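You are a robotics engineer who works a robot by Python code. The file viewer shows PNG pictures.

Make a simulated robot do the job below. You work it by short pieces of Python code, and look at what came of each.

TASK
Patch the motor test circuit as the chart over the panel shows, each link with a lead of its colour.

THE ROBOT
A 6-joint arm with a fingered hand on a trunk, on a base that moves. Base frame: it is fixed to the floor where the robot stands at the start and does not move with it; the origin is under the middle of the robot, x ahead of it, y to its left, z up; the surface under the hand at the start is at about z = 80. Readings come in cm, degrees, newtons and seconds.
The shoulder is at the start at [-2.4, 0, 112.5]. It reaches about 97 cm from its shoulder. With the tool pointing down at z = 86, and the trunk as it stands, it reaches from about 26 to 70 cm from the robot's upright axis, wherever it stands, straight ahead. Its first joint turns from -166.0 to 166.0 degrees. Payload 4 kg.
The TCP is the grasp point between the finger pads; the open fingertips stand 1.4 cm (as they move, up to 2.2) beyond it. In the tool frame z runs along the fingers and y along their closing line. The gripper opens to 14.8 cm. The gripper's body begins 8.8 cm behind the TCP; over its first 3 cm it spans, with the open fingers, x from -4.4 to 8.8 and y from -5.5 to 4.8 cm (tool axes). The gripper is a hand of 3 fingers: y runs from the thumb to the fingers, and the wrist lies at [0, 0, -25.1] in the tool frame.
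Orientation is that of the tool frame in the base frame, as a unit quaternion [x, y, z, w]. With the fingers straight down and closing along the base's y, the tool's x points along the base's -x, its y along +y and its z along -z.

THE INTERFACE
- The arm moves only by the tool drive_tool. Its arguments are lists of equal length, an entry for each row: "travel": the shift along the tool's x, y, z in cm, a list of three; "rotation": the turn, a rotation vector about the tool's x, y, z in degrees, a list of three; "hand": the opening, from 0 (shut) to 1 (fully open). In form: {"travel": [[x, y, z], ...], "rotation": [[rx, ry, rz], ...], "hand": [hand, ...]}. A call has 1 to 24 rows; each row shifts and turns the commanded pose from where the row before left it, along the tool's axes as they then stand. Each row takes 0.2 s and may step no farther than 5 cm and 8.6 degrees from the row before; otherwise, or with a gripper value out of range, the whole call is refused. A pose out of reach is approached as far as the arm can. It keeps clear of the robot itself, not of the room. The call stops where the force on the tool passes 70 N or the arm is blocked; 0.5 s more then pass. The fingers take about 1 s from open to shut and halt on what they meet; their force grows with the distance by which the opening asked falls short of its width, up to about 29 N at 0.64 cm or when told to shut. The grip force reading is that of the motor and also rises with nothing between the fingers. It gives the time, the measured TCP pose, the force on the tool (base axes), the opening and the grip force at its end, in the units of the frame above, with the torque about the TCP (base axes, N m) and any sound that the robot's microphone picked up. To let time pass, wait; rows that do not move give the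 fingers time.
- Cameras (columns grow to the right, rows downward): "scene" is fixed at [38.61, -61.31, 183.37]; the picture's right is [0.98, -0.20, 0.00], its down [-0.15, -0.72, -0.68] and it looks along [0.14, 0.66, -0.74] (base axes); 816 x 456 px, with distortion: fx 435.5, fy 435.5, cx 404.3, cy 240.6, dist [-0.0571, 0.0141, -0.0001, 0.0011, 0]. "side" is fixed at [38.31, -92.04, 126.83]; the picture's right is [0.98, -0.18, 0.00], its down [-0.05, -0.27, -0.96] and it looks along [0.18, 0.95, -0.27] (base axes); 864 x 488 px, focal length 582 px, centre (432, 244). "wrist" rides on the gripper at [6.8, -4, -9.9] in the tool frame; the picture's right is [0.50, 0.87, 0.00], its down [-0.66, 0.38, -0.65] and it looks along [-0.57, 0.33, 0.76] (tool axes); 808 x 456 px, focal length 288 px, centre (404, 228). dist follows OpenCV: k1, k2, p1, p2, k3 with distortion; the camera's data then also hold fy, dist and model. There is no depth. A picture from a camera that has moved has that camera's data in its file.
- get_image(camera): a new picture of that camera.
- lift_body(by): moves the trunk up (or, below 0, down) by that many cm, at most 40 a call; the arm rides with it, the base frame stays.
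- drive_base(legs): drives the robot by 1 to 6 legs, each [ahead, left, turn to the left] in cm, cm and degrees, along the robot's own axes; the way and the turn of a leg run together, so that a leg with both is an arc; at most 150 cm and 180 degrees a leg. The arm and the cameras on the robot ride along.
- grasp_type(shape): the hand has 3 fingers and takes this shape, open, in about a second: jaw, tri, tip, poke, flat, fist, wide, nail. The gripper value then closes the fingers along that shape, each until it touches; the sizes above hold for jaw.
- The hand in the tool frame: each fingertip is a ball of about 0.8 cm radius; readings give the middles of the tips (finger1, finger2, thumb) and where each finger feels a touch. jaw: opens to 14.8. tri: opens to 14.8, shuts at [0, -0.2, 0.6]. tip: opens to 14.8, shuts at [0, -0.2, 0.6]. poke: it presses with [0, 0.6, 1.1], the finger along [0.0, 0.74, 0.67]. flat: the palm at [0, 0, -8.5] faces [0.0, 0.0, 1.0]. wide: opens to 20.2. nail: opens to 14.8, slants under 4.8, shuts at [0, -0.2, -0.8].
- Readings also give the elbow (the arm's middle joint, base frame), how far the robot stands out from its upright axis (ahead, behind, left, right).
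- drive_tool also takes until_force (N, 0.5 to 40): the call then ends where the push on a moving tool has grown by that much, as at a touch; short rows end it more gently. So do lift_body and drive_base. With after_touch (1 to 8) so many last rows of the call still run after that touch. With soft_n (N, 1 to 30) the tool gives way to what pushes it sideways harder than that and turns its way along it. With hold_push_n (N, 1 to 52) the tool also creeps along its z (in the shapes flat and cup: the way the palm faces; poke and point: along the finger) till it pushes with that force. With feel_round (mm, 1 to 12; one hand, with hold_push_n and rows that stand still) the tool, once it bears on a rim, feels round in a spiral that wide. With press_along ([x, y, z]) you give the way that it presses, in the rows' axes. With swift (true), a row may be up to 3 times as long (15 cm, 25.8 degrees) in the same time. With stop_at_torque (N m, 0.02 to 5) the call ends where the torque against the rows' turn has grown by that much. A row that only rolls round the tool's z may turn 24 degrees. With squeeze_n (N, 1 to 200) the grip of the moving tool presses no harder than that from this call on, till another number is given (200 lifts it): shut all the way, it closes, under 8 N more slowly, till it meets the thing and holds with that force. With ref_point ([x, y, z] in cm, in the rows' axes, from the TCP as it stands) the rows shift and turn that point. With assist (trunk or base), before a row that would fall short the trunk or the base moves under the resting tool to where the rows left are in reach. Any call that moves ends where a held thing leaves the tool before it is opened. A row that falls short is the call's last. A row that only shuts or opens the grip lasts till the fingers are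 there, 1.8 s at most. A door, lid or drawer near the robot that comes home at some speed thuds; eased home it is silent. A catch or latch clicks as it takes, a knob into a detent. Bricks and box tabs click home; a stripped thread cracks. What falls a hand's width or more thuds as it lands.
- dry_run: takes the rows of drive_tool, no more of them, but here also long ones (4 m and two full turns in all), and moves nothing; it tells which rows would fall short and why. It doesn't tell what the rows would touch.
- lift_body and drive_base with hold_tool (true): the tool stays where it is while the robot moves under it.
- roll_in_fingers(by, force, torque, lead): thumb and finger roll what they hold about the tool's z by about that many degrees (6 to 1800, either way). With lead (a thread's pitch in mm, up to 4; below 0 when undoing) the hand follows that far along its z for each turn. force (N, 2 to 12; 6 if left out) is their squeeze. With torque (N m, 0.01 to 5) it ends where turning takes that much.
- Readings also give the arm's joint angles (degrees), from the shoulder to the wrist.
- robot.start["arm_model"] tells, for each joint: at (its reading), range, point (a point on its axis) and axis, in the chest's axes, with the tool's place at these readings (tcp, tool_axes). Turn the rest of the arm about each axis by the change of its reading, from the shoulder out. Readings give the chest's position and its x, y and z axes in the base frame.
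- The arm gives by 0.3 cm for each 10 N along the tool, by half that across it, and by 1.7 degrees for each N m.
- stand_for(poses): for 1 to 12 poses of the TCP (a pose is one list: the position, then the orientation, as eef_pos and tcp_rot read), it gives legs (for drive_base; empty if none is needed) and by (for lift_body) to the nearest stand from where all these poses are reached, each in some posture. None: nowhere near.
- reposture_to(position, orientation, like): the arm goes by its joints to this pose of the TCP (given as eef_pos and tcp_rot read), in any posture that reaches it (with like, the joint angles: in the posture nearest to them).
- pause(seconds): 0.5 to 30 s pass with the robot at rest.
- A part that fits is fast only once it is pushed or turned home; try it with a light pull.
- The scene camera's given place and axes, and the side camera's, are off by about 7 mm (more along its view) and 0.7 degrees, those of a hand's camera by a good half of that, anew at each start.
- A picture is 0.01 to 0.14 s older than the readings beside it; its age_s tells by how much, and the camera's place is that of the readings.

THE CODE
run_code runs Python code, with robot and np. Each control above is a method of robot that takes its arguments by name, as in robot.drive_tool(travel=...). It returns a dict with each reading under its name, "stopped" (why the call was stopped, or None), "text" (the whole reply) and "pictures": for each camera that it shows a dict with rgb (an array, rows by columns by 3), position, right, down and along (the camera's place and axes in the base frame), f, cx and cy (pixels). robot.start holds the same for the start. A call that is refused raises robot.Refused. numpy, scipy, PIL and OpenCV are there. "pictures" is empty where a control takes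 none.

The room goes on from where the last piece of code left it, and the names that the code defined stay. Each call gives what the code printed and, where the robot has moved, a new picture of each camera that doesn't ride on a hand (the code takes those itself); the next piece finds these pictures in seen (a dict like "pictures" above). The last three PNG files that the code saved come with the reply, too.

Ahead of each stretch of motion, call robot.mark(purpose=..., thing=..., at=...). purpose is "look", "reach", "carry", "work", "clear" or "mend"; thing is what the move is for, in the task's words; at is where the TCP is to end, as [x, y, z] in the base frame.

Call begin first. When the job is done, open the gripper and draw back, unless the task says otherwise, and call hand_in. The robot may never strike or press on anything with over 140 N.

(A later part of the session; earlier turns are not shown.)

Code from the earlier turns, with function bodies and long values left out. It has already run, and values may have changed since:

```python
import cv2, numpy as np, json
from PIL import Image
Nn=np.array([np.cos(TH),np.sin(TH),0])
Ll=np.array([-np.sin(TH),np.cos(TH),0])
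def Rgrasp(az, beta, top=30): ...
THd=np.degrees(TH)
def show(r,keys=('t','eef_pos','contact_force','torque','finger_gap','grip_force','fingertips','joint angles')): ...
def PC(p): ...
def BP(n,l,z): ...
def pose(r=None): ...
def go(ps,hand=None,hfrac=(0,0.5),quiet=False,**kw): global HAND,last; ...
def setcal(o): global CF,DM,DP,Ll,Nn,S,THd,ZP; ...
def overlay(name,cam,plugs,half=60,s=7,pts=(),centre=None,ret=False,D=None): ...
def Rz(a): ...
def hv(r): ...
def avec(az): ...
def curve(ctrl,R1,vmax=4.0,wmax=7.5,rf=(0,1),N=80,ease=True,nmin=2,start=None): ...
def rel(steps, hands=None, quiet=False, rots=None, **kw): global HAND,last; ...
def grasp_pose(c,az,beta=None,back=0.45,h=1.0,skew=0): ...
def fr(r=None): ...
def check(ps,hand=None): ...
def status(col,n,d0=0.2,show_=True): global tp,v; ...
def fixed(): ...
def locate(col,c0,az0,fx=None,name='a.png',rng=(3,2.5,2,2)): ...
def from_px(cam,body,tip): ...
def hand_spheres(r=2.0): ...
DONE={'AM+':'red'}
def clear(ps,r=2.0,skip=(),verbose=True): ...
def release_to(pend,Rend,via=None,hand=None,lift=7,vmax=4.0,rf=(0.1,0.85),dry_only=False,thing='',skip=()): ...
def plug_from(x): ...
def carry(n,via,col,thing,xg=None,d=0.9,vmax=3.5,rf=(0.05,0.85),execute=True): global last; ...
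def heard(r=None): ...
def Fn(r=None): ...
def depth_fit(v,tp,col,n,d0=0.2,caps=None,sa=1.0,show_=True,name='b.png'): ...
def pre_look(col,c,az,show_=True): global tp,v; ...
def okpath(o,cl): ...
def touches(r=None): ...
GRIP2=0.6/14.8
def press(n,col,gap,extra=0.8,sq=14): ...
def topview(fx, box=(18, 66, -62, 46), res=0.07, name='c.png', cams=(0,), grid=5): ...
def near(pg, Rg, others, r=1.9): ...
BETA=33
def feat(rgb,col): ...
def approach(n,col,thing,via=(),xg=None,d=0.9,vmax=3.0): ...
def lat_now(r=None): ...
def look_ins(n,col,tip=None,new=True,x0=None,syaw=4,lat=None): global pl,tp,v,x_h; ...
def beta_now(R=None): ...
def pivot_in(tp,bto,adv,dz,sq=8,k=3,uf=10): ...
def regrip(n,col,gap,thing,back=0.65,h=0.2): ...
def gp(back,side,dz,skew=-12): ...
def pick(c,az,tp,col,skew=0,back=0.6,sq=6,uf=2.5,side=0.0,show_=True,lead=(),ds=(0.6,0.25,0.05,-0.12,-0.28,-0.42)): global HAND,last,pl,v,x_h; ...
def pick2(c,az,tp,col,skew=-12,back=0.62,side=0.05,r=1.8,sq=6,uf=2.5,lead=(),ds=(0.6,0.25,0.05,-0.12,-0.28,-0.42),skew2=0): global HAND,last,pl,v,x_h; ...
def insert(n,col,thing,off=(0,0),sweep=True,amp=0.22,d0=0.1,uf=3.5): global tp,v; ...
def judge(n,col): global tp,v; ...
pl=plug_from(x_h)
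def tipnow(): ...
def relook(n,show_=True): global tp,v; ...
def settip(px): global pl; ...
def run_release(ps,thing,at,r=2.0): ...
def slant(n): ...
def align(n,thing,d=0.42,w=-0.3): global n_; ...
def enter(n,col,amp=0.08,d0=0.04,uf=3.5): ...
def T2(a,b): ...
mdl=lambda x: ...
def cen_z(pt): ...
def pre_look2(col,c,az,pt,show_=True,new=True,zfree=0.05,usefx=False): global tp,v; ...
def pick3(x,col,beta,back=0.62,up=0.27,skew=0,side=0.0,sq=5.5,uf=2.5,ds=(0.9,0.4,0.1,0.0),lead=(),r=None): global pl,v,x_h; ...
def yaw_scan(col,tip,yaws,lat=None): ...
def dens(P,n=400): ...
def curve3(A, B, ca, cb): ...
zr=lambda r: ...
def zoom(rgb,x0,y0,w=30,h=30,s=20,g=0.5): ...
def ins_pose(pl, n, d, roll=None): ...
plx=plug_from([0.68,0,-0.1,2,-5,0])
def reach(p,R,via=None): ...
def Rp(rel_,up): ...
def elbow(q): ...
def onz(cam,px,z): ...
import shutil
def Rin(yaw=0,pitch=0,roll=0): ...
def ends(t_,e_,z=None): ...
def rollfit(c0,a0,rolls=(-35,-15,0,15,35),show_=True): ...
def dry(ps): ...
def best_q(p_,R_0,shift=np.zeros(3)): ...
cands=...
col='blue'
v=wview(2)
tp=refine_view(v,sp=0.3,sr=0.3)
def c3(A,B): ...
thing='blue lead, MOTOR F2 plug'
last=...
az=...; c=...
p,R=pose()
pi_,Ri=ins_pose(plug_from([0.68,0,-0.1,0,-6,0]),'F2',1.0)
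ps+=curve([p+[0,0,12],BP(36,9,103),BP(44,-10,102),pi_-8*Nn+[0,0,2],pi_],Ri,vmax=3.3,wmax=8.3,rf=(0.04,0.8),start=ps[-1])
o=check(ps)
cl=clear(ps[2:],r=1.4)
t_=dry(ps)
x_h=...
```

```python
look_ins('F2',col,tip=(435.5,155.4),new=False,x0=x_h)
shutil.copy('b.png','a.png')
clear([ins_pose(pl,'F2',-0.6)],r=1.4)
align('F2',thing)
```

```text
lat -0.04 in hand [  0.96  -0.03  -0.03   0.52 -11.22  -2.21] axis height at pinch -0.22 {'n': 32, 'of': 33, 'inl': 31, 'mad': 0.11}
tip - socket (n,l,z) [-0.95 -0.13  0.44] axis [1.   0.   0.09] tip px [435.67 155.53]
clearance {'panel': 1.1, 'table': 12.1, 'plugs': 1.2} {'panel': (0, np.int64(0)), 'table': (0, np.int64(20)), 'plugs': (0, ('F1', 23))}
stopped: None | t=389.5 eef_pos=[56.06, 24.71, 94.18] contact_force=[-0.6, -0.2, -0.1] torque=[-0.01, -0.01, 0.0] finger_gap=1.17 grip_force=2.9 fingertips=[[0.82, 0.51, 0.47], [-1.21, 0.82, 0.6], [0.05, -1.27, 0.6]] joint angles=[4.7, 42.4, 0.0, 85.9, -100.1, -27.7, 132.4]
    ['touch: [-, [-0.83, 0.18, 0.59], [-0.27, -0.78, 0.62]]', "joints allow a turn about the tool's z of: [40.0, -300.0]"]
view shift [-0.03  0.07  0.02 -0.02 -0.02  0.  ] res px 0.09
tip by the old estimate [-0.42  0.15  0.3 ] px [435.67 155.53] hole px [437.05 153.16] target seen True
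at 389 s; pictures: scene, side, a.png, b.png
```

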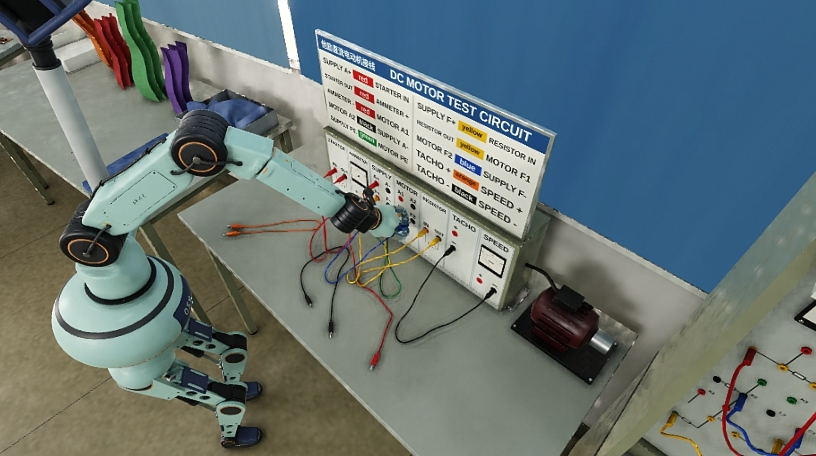

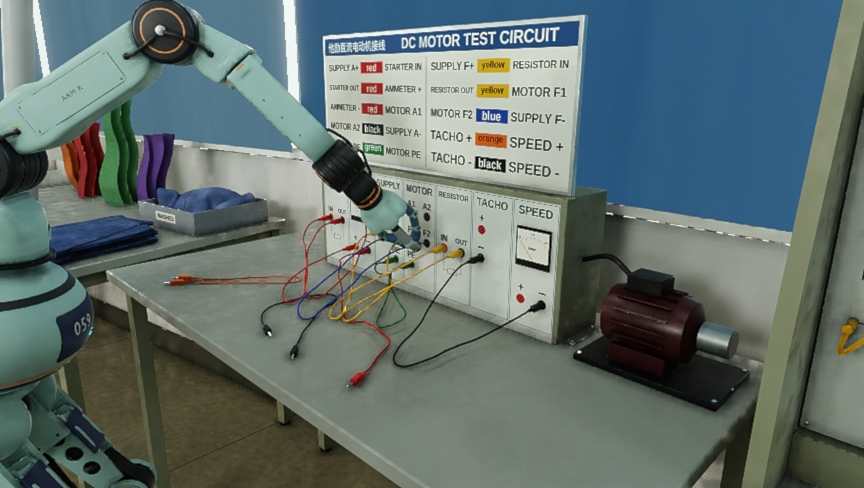

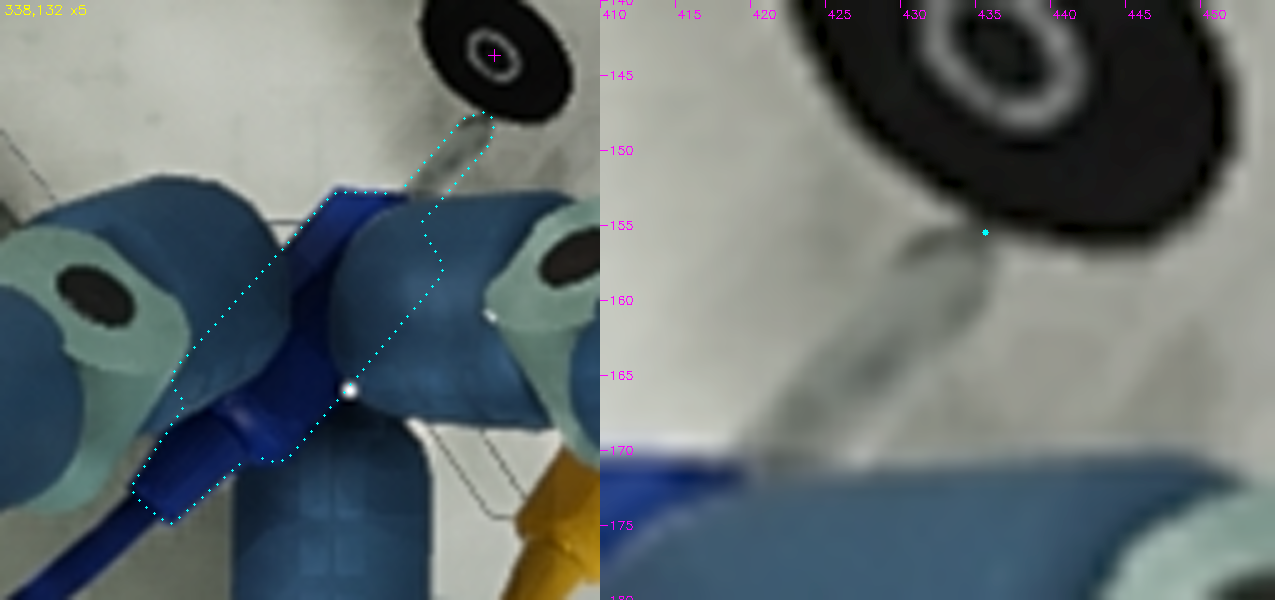

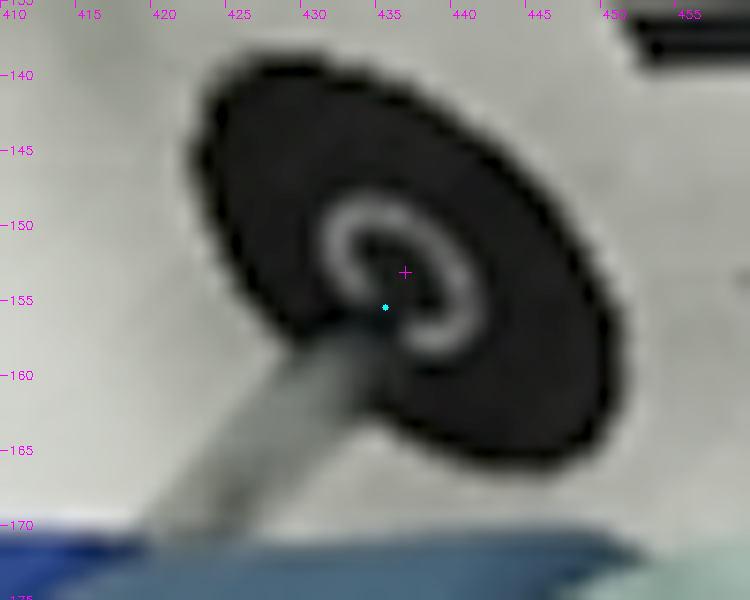

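```python
ok,x=enter('F2',col,amp=0.06,d0=0.03)
```

```text
stopped: None | t=391.4 eef_pos=[56.86, 25.14, 93.79] contact_force=[-2.3, -1.6, 0.1] torque=[0.01, 0.03, 0.0] finger_gap=1.17 grip_force=4.1 fingertips=[[0.82, 0.51, 0.47], [-1.19, 0.7, 0.6], [0.05, -1.27, 0.6]] joint angles=[4.2, 43.7, 0.0, 83.8, -101.6, -27.5, 134.4]
    ['touch: [-, [-0.9, 0.26, 0.57], [-0.34, -0.78, 0.59]]', "joints allow a turn about the tool's z of: [40.0, -300.0]"]
view shift [0.   0.08 0.02 0.03 0.01 0.01] res px 0.18
tip by the old estimate [0.47 0.08 0.01]
gap, yaw, pitch, roll, dl, dz [ 1.2  -0.58 -1.31 -0.54  0.    0.01] {'n': 30, 'of': 30, 'inl': 30, 'mad': 0.09}
by the hole: centre [ 0.97 -0.07 -0.09] axis at pinch (left,up) [-0.06 -0.3 ] yaw,pitch [ -0.3 -12.4] lat reading -0.04
entered [-2.8  -0.01  0.1 ]
at 391 s; pictures: scene, side, b.png
```

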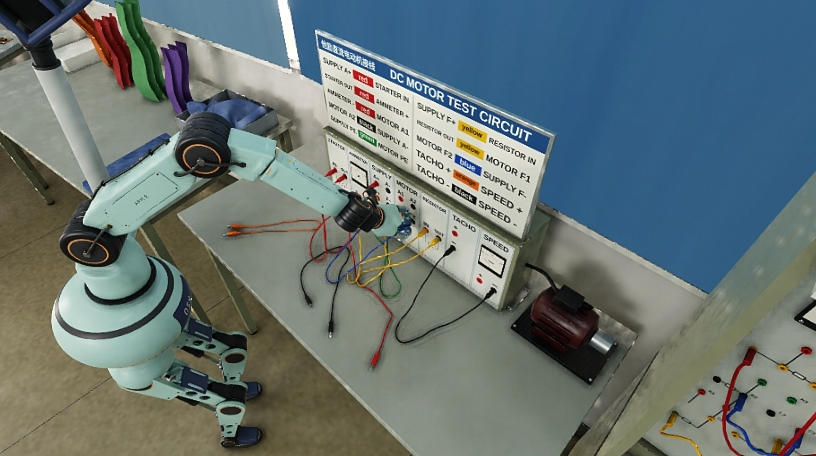

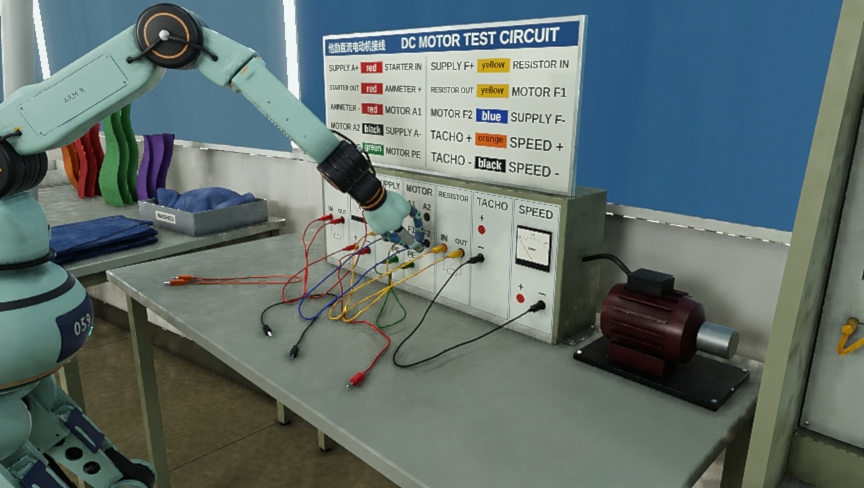

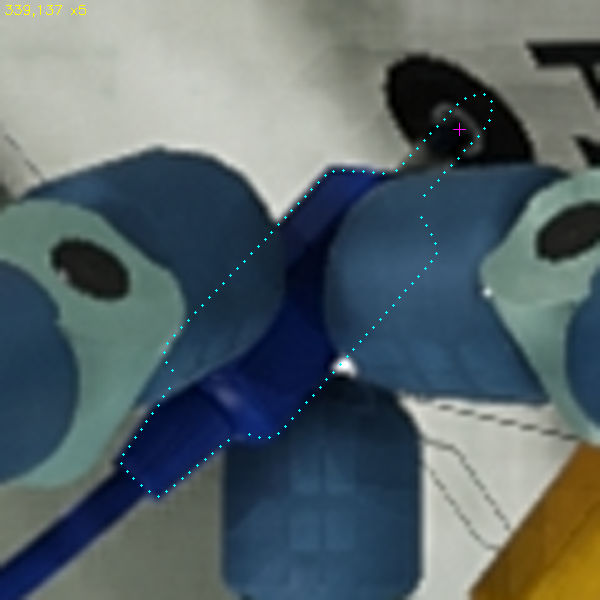

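```python
G2=GRIP2; GRIP2=0.5/14.8
pivot_in(tp,39,0.45,-0.06,sq=8); x=status(col,'F2',0.85); print(Fn(),last['touch'])
```

```text
stopped: None | t=392.3 eef_pos=[57.28, 25.43, 93.65] contact_force=[-3.1, -1.0, -0.3] torque=[0.0, 0.05, 0.03] finger_gap=1.11 grip_force=8.1 fingertips=[[0.42, 0.32, 0.17], [-1.11, 0.69, 0.6], [0.02, -1.16, 0.59]] joint angles=[4.8, 44.4, 0.0, 86.0, -86.6, -29.6, 119.5]
    ['touch: [[0.28, 0.01, 1.04], [-0.75, 0.22, 0.63], [-0.3, -0.87, 0.5]]', "joints allow a turn about the tool's z of: [50.0, -290.0]"]
beta 39.2
view shift [-0.08 -0.01  0.02  0.02  0.   -0.02] res px 0.15
TCP-socket [-3.08  0.07  1.12] F(n,l,z) [-3.12  0.93 -0.3 ] r [0.53 1.31 1.16]
gap, yaw, pitch, roll, dl, dz [ 0.83 -0.41 -1.2  -5.69  0.03  0.  ] {'n': 28, 'of': 32, 'inl': 26, 'mad': 0.22}
[-3.12  0.93 -0.3 ] [[0.28, 0.01, 1.04], [-0.75, 0.22, 0.63], [-0.3, -0.87, 0.5]]
at 392 s; pictures: scene, side, b.png
```

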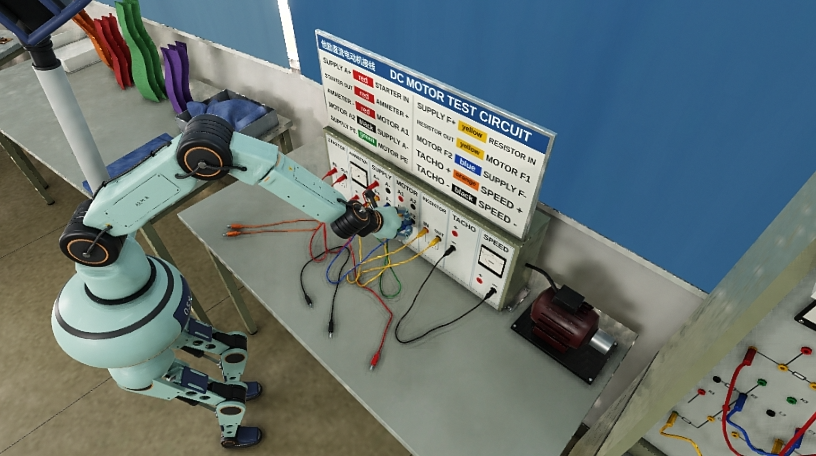

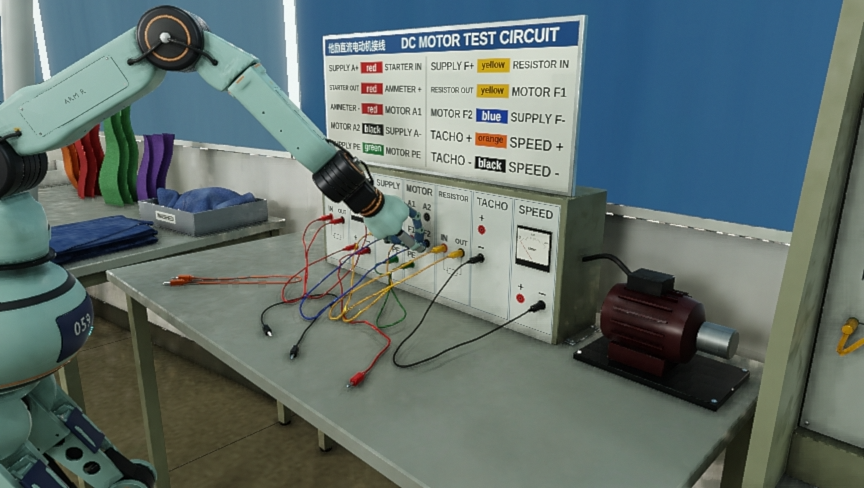

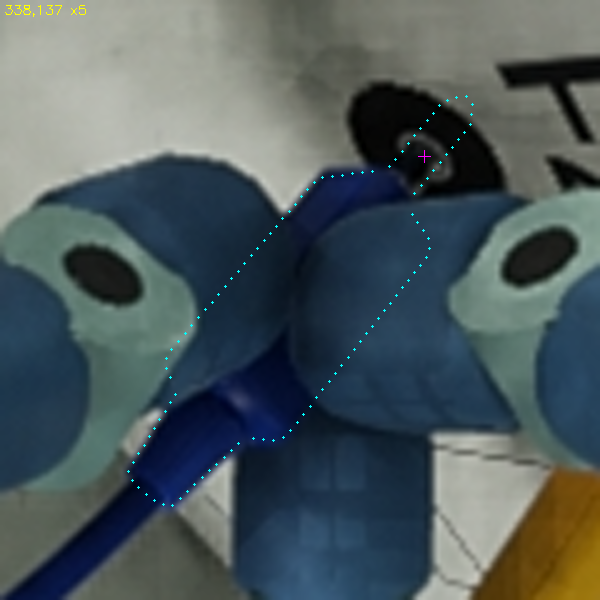

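```python
press('F2',col,x[0]); GRIP2=G2; print(DONE)
fx=fixed(); topview(fx,box=(18,66,-15,50),res=0.06,cams=(0,))
O1=locate('orange',BP(31.5,37.5,ZP),THd+130,fx,None); O2=locate('orange',BP(29,35.2,ZP),THd+137,fx,None)
Image.fromarray(np.hstack([overlay('',q,[(o_[0],Rz(o_[1])) for o_ in (O1,O2)],half=28,s=10,ret=True) for q in fx])).save('a.png')
```

```text
stopped: None | t=394.0 eef_pos=[58.01, 25.86, 93.93] contact_force=[-12.8, -6.6, 2.2] torque=[-0.08, 0.06, 0.03] finger_gap=1.17 grip_force=14.4 fingertips=[[0.14, 0.14, 0.02], [-1.21, 0.56, 0.58], [0.02, -1.16, 0.59]] joint angles=[4.2, 45.3, 0.0, 83.6, -89.0, -29.0, 122.8]
    ['touch: [[0.13, -0.3, 0.9], [-0.89, 0.05, 0.58], [-0.26, -0.86, 0.48]]', "joints allow a turn about the tool's z of: [50.0, -290.0]", 'heard: snap']
push [-14.29   1.82   2.2 ] snap True
pull [ 2.68 -0.29  2.63] [] None
view shift [ 0.04  0.04  0.   -0.01  0.01  0.  ] res px 0.06
TCP-socket [-2.42  0.1   1.25] F(n,l,z) [2.42 0.52 3.2 ] r [0.43 1.34 1.16]
gap, yaw, pitch, roll, dl, dz [-0.07 -0.21 -0.39  6.35 -0.01  0.  ] {'n': 26, 'of': 37, 'inl': 26, 'mad': 0.2}
HOLDS
{'AM+': 'red', 'ST_OUT': 'red', 'ST_IN': 'red', 'A+': 'red', 'SP-': 'black', 'T-': 'black', 'R_OUT': 'yellow', 'MPE': 'green', 'SPE': 'green', 'F1': 'yellow', 'AM-': 'red', 'F+': 'yellow', 'R_IN': 'yellow', 'F-': 'blue', 'F2': 'blue'}
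plug at [ 5.89 48.38 80.6 ] panel [32.29 36.51 80.6 ] az 165.6 rel 131.1 {'n': 28, 'of': 38, 'inl': 20, 'mad': 0.27}
plug at [ 3.76 45.42 80.6 ] panel [28.86 35.28 80.6 ] az 174.2 rel 139.6 {'n': 35, 'of': 41, 'inl': 32, 'mad': 0.22}
at 395 s; pictures: scene, side, b.png, c.png, a.png
```

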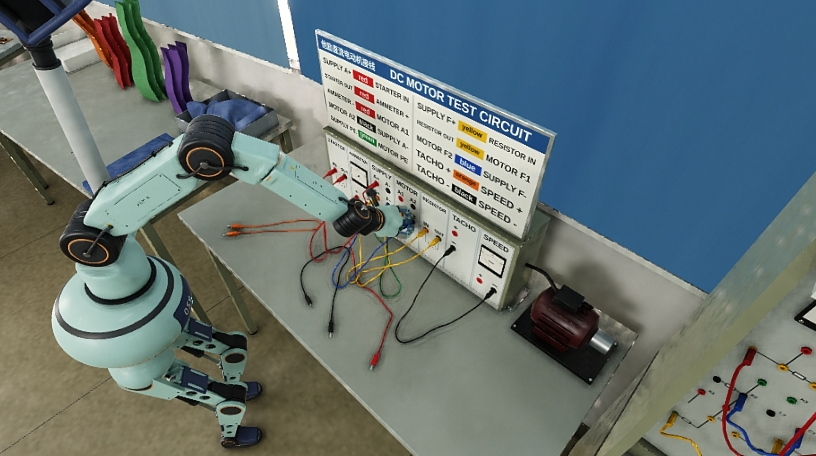

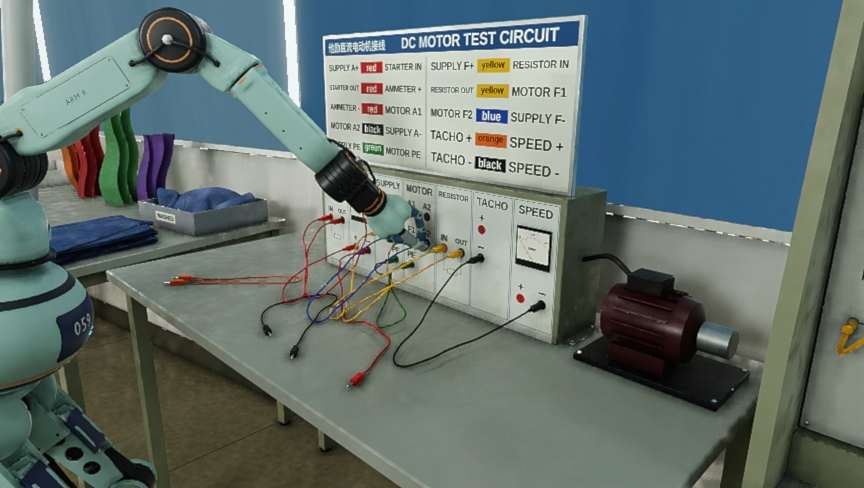

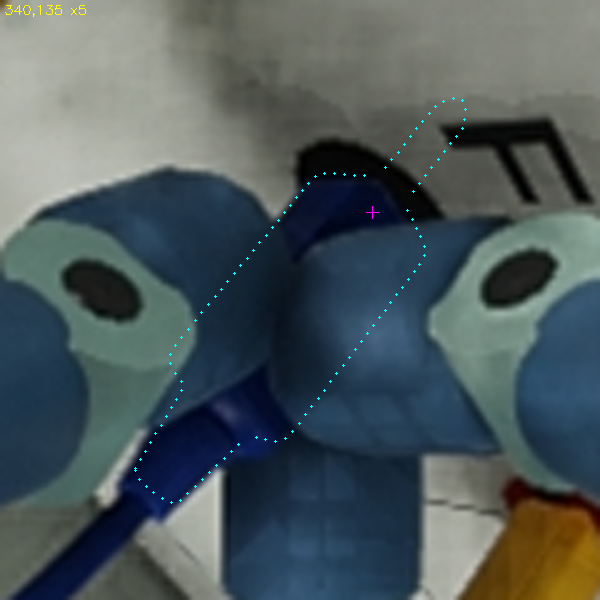

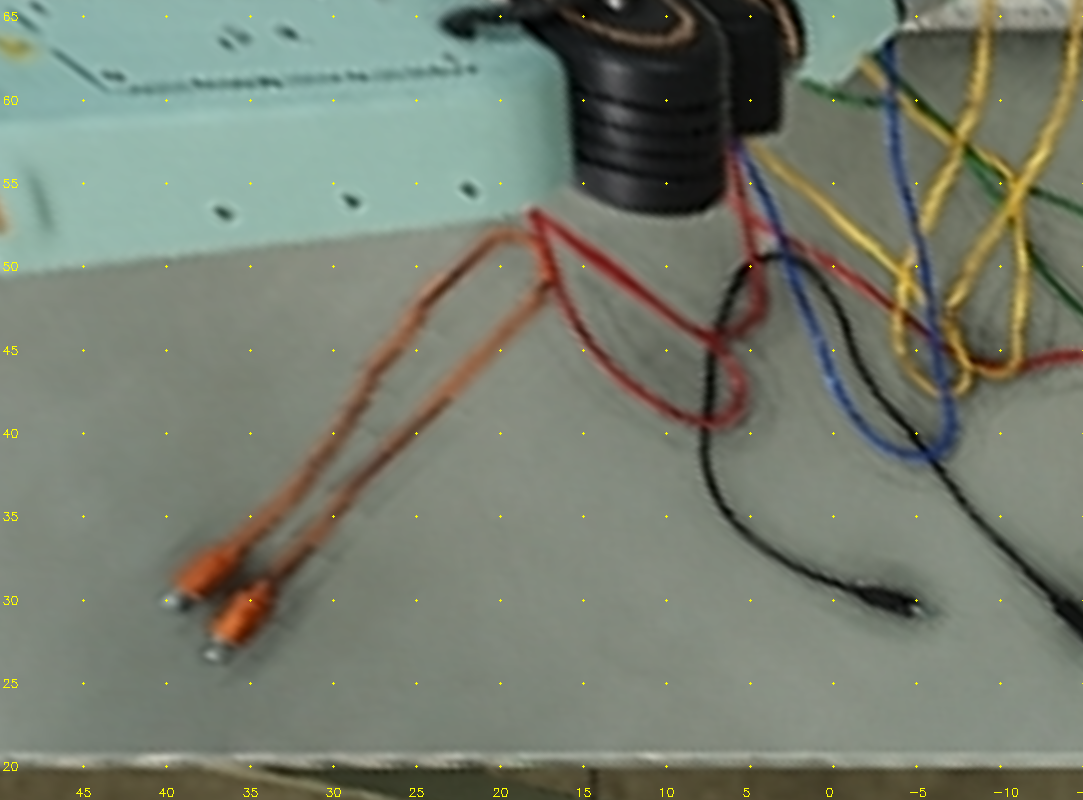

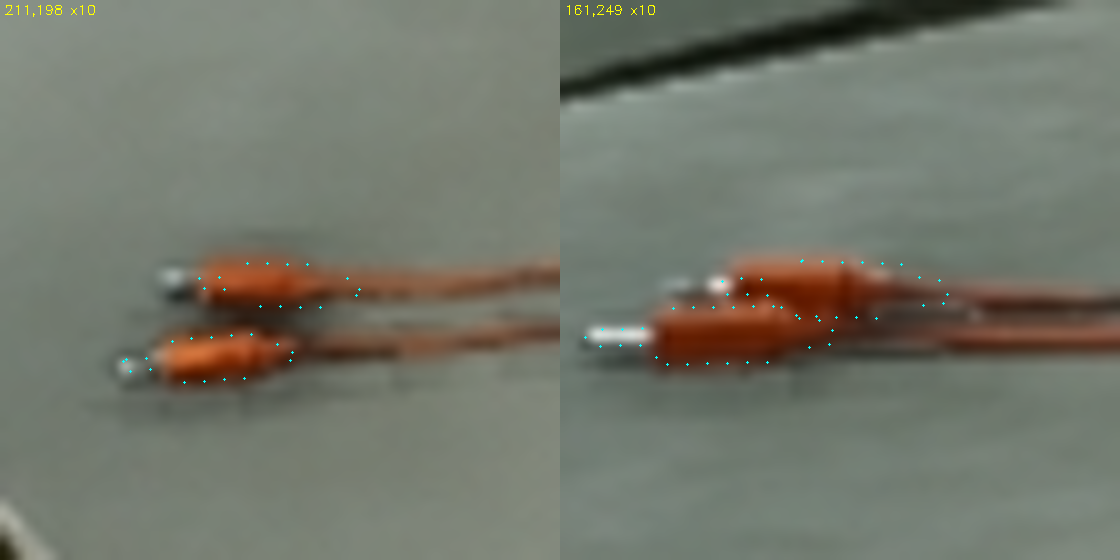

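```python
col='red'; thing='red lead, MOTOR A1 plug'
RRa=locate('red',BP(30.3,-30.5,ZP),THd-157,fx,'a.png')
for sh in (-18,-22,-26,-30):
    print(sh,[(nm,best_q(*grasp_pose(*g,back=0.65),shift=sh*Ll)) for nm,g in dict(RRa=RRa,K1a=cands['K1a'],K1b=cands['K1b'],O2=O2).items()],[(n,best_q(*ins_pose(plx,n,0),shift=sh*Ll)) for n in ('A1','A2','A-','T+','SP+')])
p,R=pose(); back=-R[:,2]; pe=BP(46,-11,105); Re=Rgrasp(THd-22,BETA)
ps=[(p,R),(p+0.8*back,R)]; ps+=curve([p+9*back,pe],Re,vmax=3.5,rf=(0.4,1),start=ps[-1]); o=check(ps); cl=clear(ps[3:]); t_=dry(ps); print(t_)
```

```text
plug at [42.23 -7.85 80.6 ] panel [ 30.33 -30.41  80.6 ] az -123.5 rel -158.1 {'n': 43, 'of': 44, 'inl': 43, 'mad': 0.23}
-18 [('RRa', ([-5, 64, 71, 138, -84, 32], 25)), ('K1a', ([-49, 52, 120, 117, -64, 59], 27)), ('K1b', ([-26, 52, 110, 123, -66, 51], 37)), ('O2', ([-49, 57, 98, -137, -66, 81], 27))] [('A1', ([-18, 26, 114, -30, -20, 78], 33)), ('A2', ([-12, 27, 110, -45, -21, 89], 36)), ('A-', ([-24, 25, 116, -13, -20, 65], 30)), ('T+', ([3, 35, 93, -85, -27, 121], 51)), ('SP+', ([10, 56, 74, -89, -33, 120], 52))]
-22 [('RRa', ([-9, 62, 76, 140, -83, 36], 23)), ('K1a', ([-54, 53, 117, 122, -65, 59], 29)), ('K1b', ([-31, 52, 111, 127, -66, 53], 36)), ('O2', ([-53, 58, 96, -134, -65, 84], 30))] [('A1', ([-23, 25, 116, -17, -20, 68], 31)), ('A2', ([-17, 26, 113, -33, -20, 80], 33)), ('A-', ([-30, 25, 117, 0, -21, 55], 29)), ('T+', ([-1, 33, 99, -76, -25, 113], 48)), ('SP+', ([7, 52, 82, -79, -32, 111], 61))]
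-26 [('RRa', ([-12, 61, 81, 143, -82, 39], 21)), ('K1a', ([-59, 54, 114, 128, -67, 57], 32)), ('K1b', ([-36, 53, 111, 131, -67, 54], 32)), ('O2', ([-57, 60, 92, -132, -65, 87], 32))] [('A1', ([-28, 25, 117, -4, -21, 58], 29)), ('A2', ([-22, 25, 115, -20, -20, 70], 31)), ('A-', ([-35, 25, 118, 12, -22, 47], 29)), ('T+', ([-5, 31, 104, -66, -23, 105], 43)), ('SP+', ([4, 50, 88, -70, -31, 102], 58))]
-30 [('RRa', ([-16, 59, 84, 145, -81, 43], 19)), ('K1a', ([-63, 55, 110, 133, -69, 56], 31)), ('K1b', ([-41, 53, 110, 136, -68, 55], 28)), ('O2', ([-61, 62, 88, -130, -66, 90], 34))] [('A1', ([-33, 25, 118, 8, -21, 49], 29)), ('A2', ([-27, 25, 117, -7, -20, 60], 30)), ('A-', ([-40, 26, 117, 23, -23, 39], 29)), ('T+', ([-9, 29, 108, -55, -22, 97], 39)), ('SP+', ([1, 47, 94, -60, -30, 94], 52))]
rows 9 end [ 10.  16. 123. -43. -29.  88.] max err 0.01 min margin 24.0 min|j6| 29.0 max step 12.0
clearance {'panel': 4.4, 'table': 15.3, 'plugs': 3.3} {'panel': (0, np.int64(0)), 'table': (0, np.int64(20)), 'plugs': (0, ('F2', 10))}
every row is in reach
at 395 s; pictures: scene, side, a.png
```

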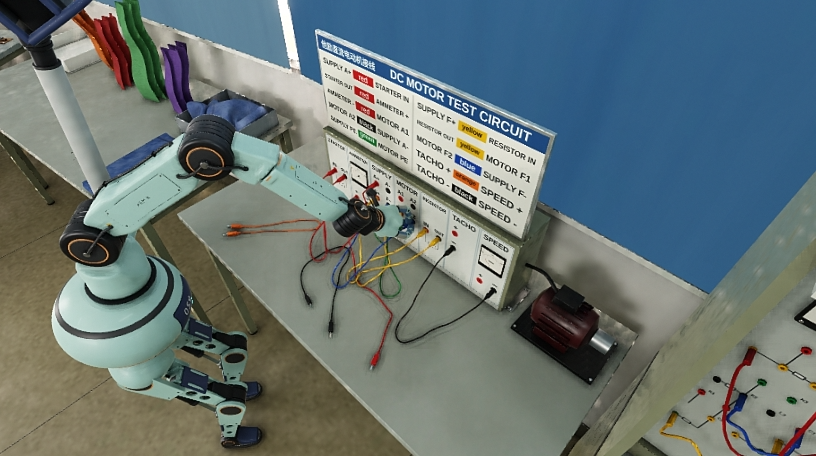

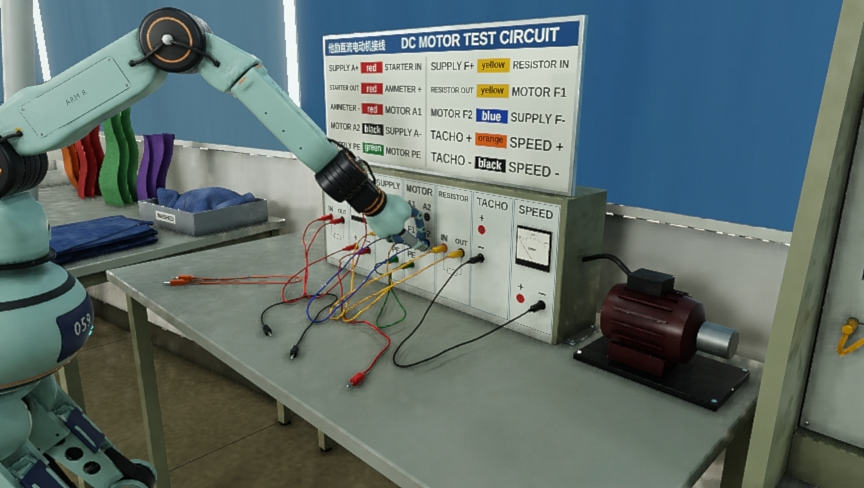

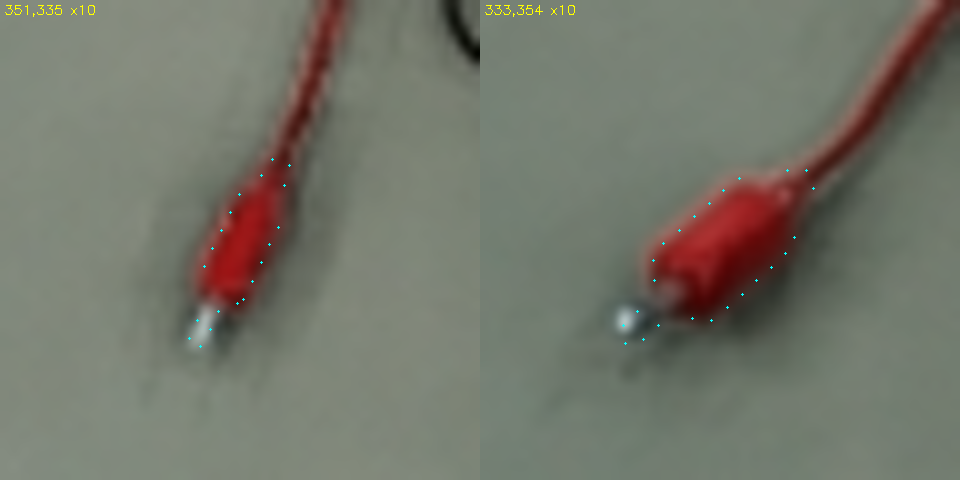

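```python
if okpath(o,cl) and 'short' not in t_:
    c,az=RRa; pg,Rg=grasp_pose(c,az,back=0.65); pre=pg+[0,0,1.6]-0.3*avec(az)
    robot.mark(purpose='reach',thing=thing,at=pg.tolist())
    go(ps,[hv(1.55),hv(1.7)]+[hv(2.0)]*(len(ps)-2))
    d=-22*Ll; last=robot.drive_base(legs=[[float(d[0]),float(d[1]),0]]); show(last); print(PC(pose()[0]),[l for l in last['text'].split('\n') if 'robot x' in l])
    ps=curve([BP(40,-33,105),BP(31,-30,99),pre],Rg,vmax=3.5,wmax=8.2,rf=(0,0.8)); o=check(ps); cl=clear(ps); t_=dry(ps); print(t_)
    if okpath(o,cl) and 'short' not in t_:
        go(ps,hv(2.0)); c,az=pre_look(col,c,az); Image.fromarray(v['rgb']).save('a.png')
```

```text
stopped: None | t=398.0 eef_pos=[44.23, 17.14, 104.93] contact_force=[0.9, -0.7, 0.9] torque=[0.0, -0.01, 0.0] finger_gap=2.56 grip_force=0.1 fingertips=[[1.68, 0.98, 0.63], [-1.79, 0.98, 0.57], [-0.08, -2.11, 0.56]] joint angles=[10.0, 16.1, 0.0, 122.8, -44.1, -28.8, 88.5]
    ["joints allow a turn about the tool's z of: [80.0, -260.0]"]
stopped: None | t=400.3 eef_pos=[56.6, -0.84, 105.05] contact_force=[0.2, 1.1, 0.3] torque=[-0.02, -0.03, 0.01] finger_gap=2.56 grip_force=0.0 fingertips=[[1.68, 0.98, 0.63], [-1.79, 0.98, 0.57], [-0.08, -2.11, 0.56]] joint angles=[10.1, 16.1, 0.0, 122.8, -44.4, -28.7, 88.7]
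[ 46.14 -32.79 105.05] ['robot x, y, heading: [-1.35, 1.35, 0.2]']
rows 20 end [ -9.  60.  77. 140. -84.  35.] max err 0.01 min margin 18.0 min|j6| 25.0 max step 24.0
clearance {'panel': 6.3, 'table': 1.6, 'plugs': 3.2} {'panel': (16, np.int64(33)), 'table': (19, np.int64(10)), 'plugs': (19, ('R_OUT', 33))}
every row is in reach
stopped: None | t=404.7 eef_pos=[42.86, -7.1, 83.46] contact_force=[-0.6, 0.4, -0.3] torque=[-0.01, -0.03, -0.02] finger_gap=2.57 grip_force=0.0 fingertips=[[1.68, 0.98, 0.63], [-1.79, 0.98, 0.57], [-0.08, -2.11, 0.56]] joint angles=[-8.7, 60.2, 0.0, 77.1, 140.3, -83.5, 35.3]
    ["joints allow a turn about the tool's z of: [130.0, -200.0]"]
wrist fit [  42.05   -8.02 -123.07] {'n': 59, 'of': 62, 'inl': 58, 'mad': 0.11} moved by [-0.18 -0.17] 0.4
at 405 s; pictures: scene, side, b.png, a.png
```

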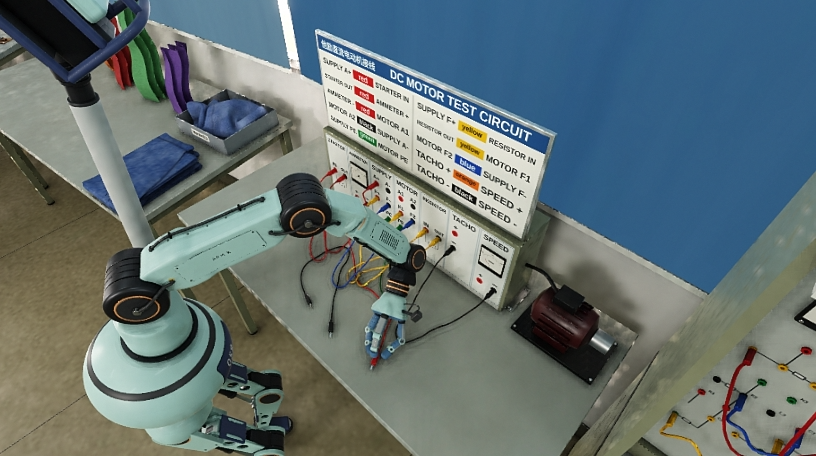

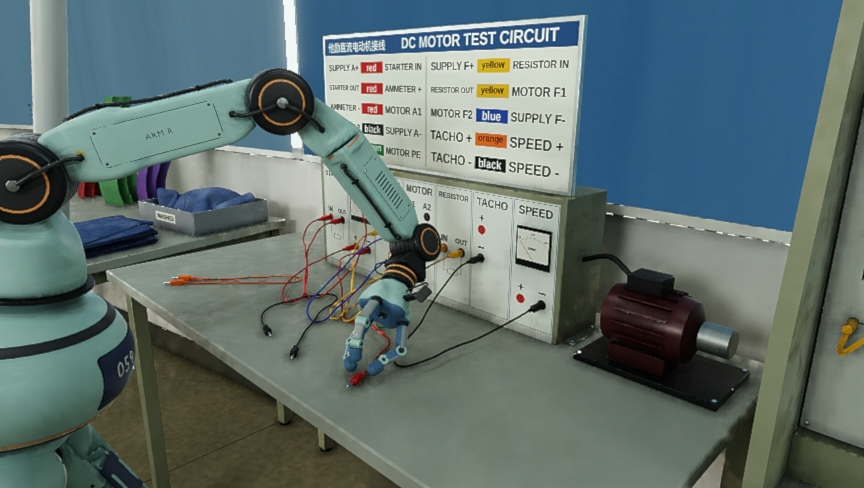

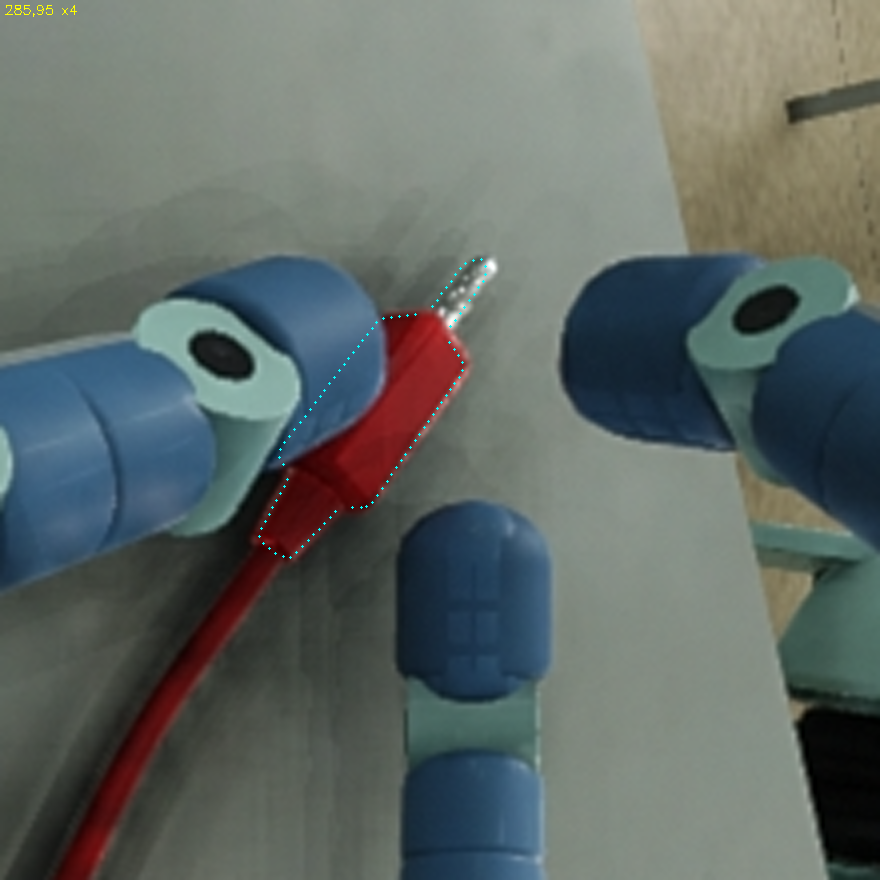

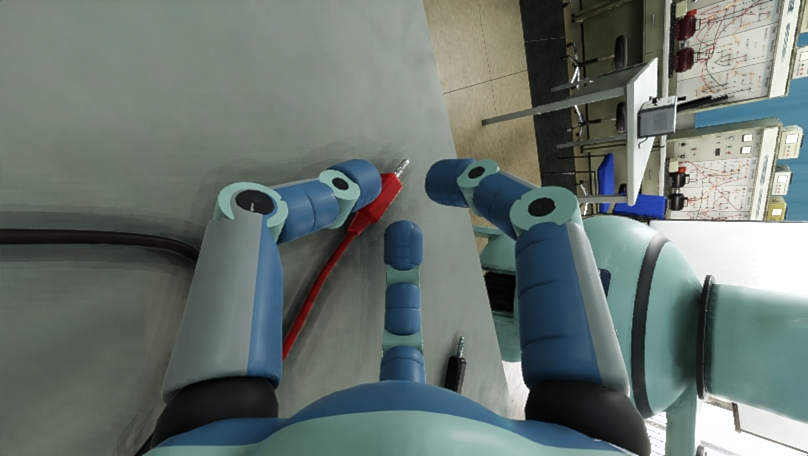

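```python
print(pick(c,az-0.6,tp,col,skew=0,back=0.62,side=0.0,sq=5.5))
```

```text
stopped: None | t=407.7 eef_pos=[42.63, -7.41, 81.7] contact_force=[0.1, -0.2, 0.7] torque=[-0.03, -0.02, 0.0] finger_gap=1.05 grip_force=3.1 fingertips=[[0.78, 0.58, 0.43], [-1.11, 0.78, 0.57], [0.0, -1.28, 0.53]] joint angles=[-8.4, 61.8, 0.0, 77.2, 140.0, -82.0, 36.2]
    ['mean force: [0.21, 0.03, 0.58]', 'touch: [-, [-0.92, 0.36, 0.59], [-0.26, -0.84, 0.58]]', "joints allow a turn about the tool's z of: [130.0, -200.0]", 'a touch in row 6; it went on from row 7']
TCP over plan -0.28 tips z [82.27 80.91 80.88] r [0.97 1.36 1.28] [None, [-0.92, 0.36, 0.59], [-0.26, -0.84, 0.58]]
in hand [ 0.71  0.   -0.06  2.17 -4.32 -2.82] {'n': 28, 'of': 31, 'inl': 26, 'mad': 0.08}
True
at 408 s; pictures: scene, side, a.png
```

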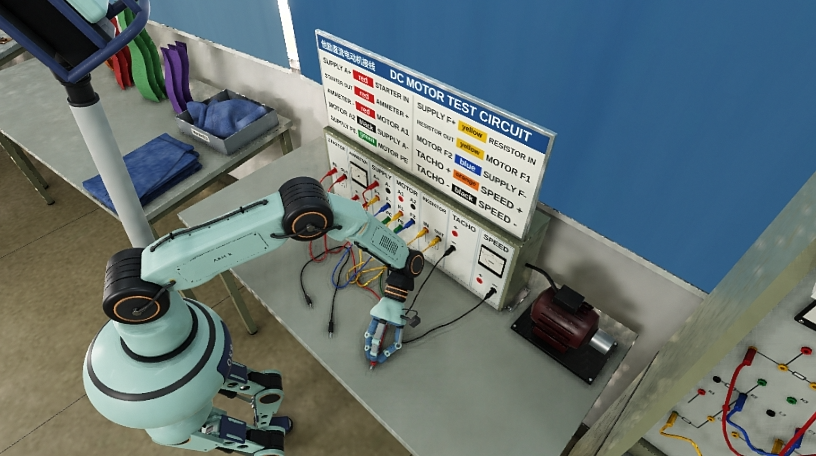

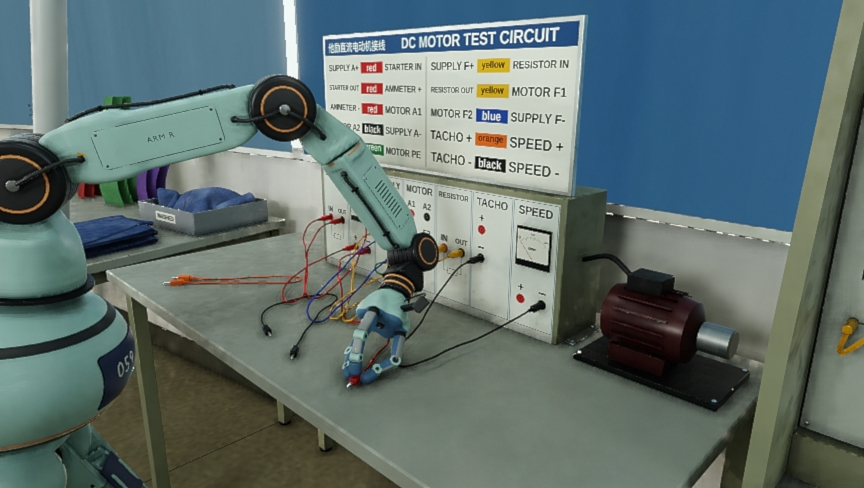

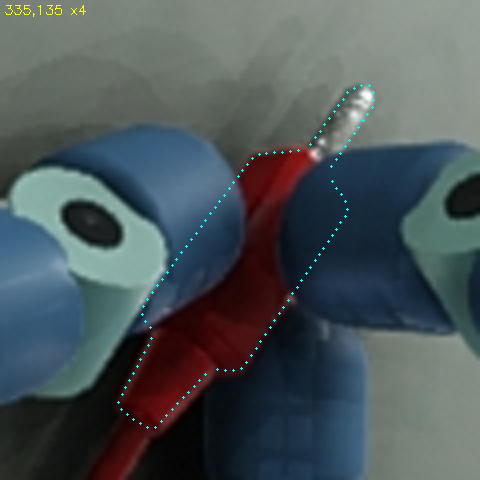

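```python
ROLL=0
p,R=pose(); pi_,Ri=ins_pose(plug_from([0.75,0,-0.05,0,-7,0]),'A1',1.1)
ps=[(p+[0,0,0.15],R),(p+[0,0,0.9],R)]
ps+=curve([p+[0,0,10],BP(37,-24,101),BP(46,-11,103),pi_-8*Nn+[0,0,1.5],pi_],Ri,vmax=3.3,wmax=8.3,rf=(0.04,0.85),start=ps[-1])
print(np.array([np.r_[PC(q),np.linalg.norm(q-BP(43.5,-9,81))] for q,_ in ps]).round(1)); o=check(ps); cl=clear(ps[2:],r=1.4); t_=dry(ps); print(t_)
if o[:,6].max()<0.1 and o[:,7].min()>2 and cl['plugs']>0.4 and cl['panel']>1.5 and 'short' not in t_:
    robot.mark(purpose='carry',thing=thing,at=pi_.tolist()); go(ps,squeeze_n=5.7); print(fr())
    x_h=np.array([0.75,0,-0.05,0,-7,0]); look_ins('A1',col); Image.fromarray(v['rgb']).save('a.png')
```

```text
[[ 30.9 -30.3  81.9  24.7]
 [ 30.9 -30.3  82.6  24.8]
 [ 31.  -30.2  84.3  24.8]
 [ 31.3 -29.9  86.3  24.7]
 [ 31.8 -29.3  88.1  24.5]
 [ 32.4 -28.6  89.8  24.2]
 [ 33.2 -27.7  91.5  23.8]
 [ 34.1 -26.7  93.   23.3]
 [ 35.1 -25.4  94.4  22.8]
 [ 36.3 -24.1  95.7  22.3]
 [ 37.5 -22.7  96.9  21.8]
 [ 38.7 -21.2  97.9  21.4]
 [ 40.1 -19.7  98.7  21. ]
 [ 41.5 -18.1  99.5  20.7]
 [ 42.9 -16.6 100.   20.5]
 [ 44.3 -15.1 100.5  20.4]
 [ 45.8 -13.6 100.8  20.5]
 [ 47.2 -12.3 101.   20.6]
 [ 48.7 -11.1 101.1  20.9]
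 [ 50.2 -10.  101.1  21.2]
 [ 51.6  -9.  101.   21.6]
 [ 53.1  -8.2 100.8  22. ]
 [ 55.2  -7.4 100.4  22.7]
 [ 58.3  -6.8  99.8  24. ]
 [ 59.7  -6.7  99.6  24.7]]
rows 25 end [-22.  24. 117. -26. -18.  75.] max err 0.01 min margin 12.0 min|j6| 18.0 max step 23.0
clearance {'panel': 2.7, 'table': 2.6, 'plugs': 3.9} {'panel': (22, np.int64(0)), 'table': (0, np.int64(10)), 'plugs': (0, ('R_OUT', 33))}
every row is in reach
stopped: None | t=413.7 eef_pos=[52.94, 28.2, 99.47] contact_force=[0.1, 0.8, -0.4] torque=[-0.02, 0.0, 0.03] finger_gap=1.12 grip_force=3.1 fingertips=[[0.72, 0.39, 0.34], [-1.2, 0.77, 0.63], [0.0, -1.28, 0.53]] joint angles=[-21.7, 23.7, 0.0, 117.1, -26.3, -18.6, 74.3]
    ['touch: [-, [-0.91, 0.19, 0.56], [-0.28, -0.79, 0.64]]', "joints allow a turn about the tool's z of: [100.0, -250.0]"]
(array([0.82, 1.43, 1.28]), array([0.34, 0.63, 0.53]))
['A-', 'F-', 'A1', 'F1', 'MPE', 'R_IN']
view shift [-0.01  0.02 -0.01  0.01 -0.01  0.02] res px 0.18
lat -0.04 in hand [  0.7   -0.01  -0.04   1.8  -12.35  -0.68] axis height at pinch -0.19 {'n': 30, 'of': 33, 'inl': 30, 'mad': 0.11}
tip - socket (n,l,z) [-1.23  0.11  0.27] axis [0.99 0.03 0.09] tip px [433.43 157.55]
at 414 s; pictures: scene, side, b.png, a.png
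```

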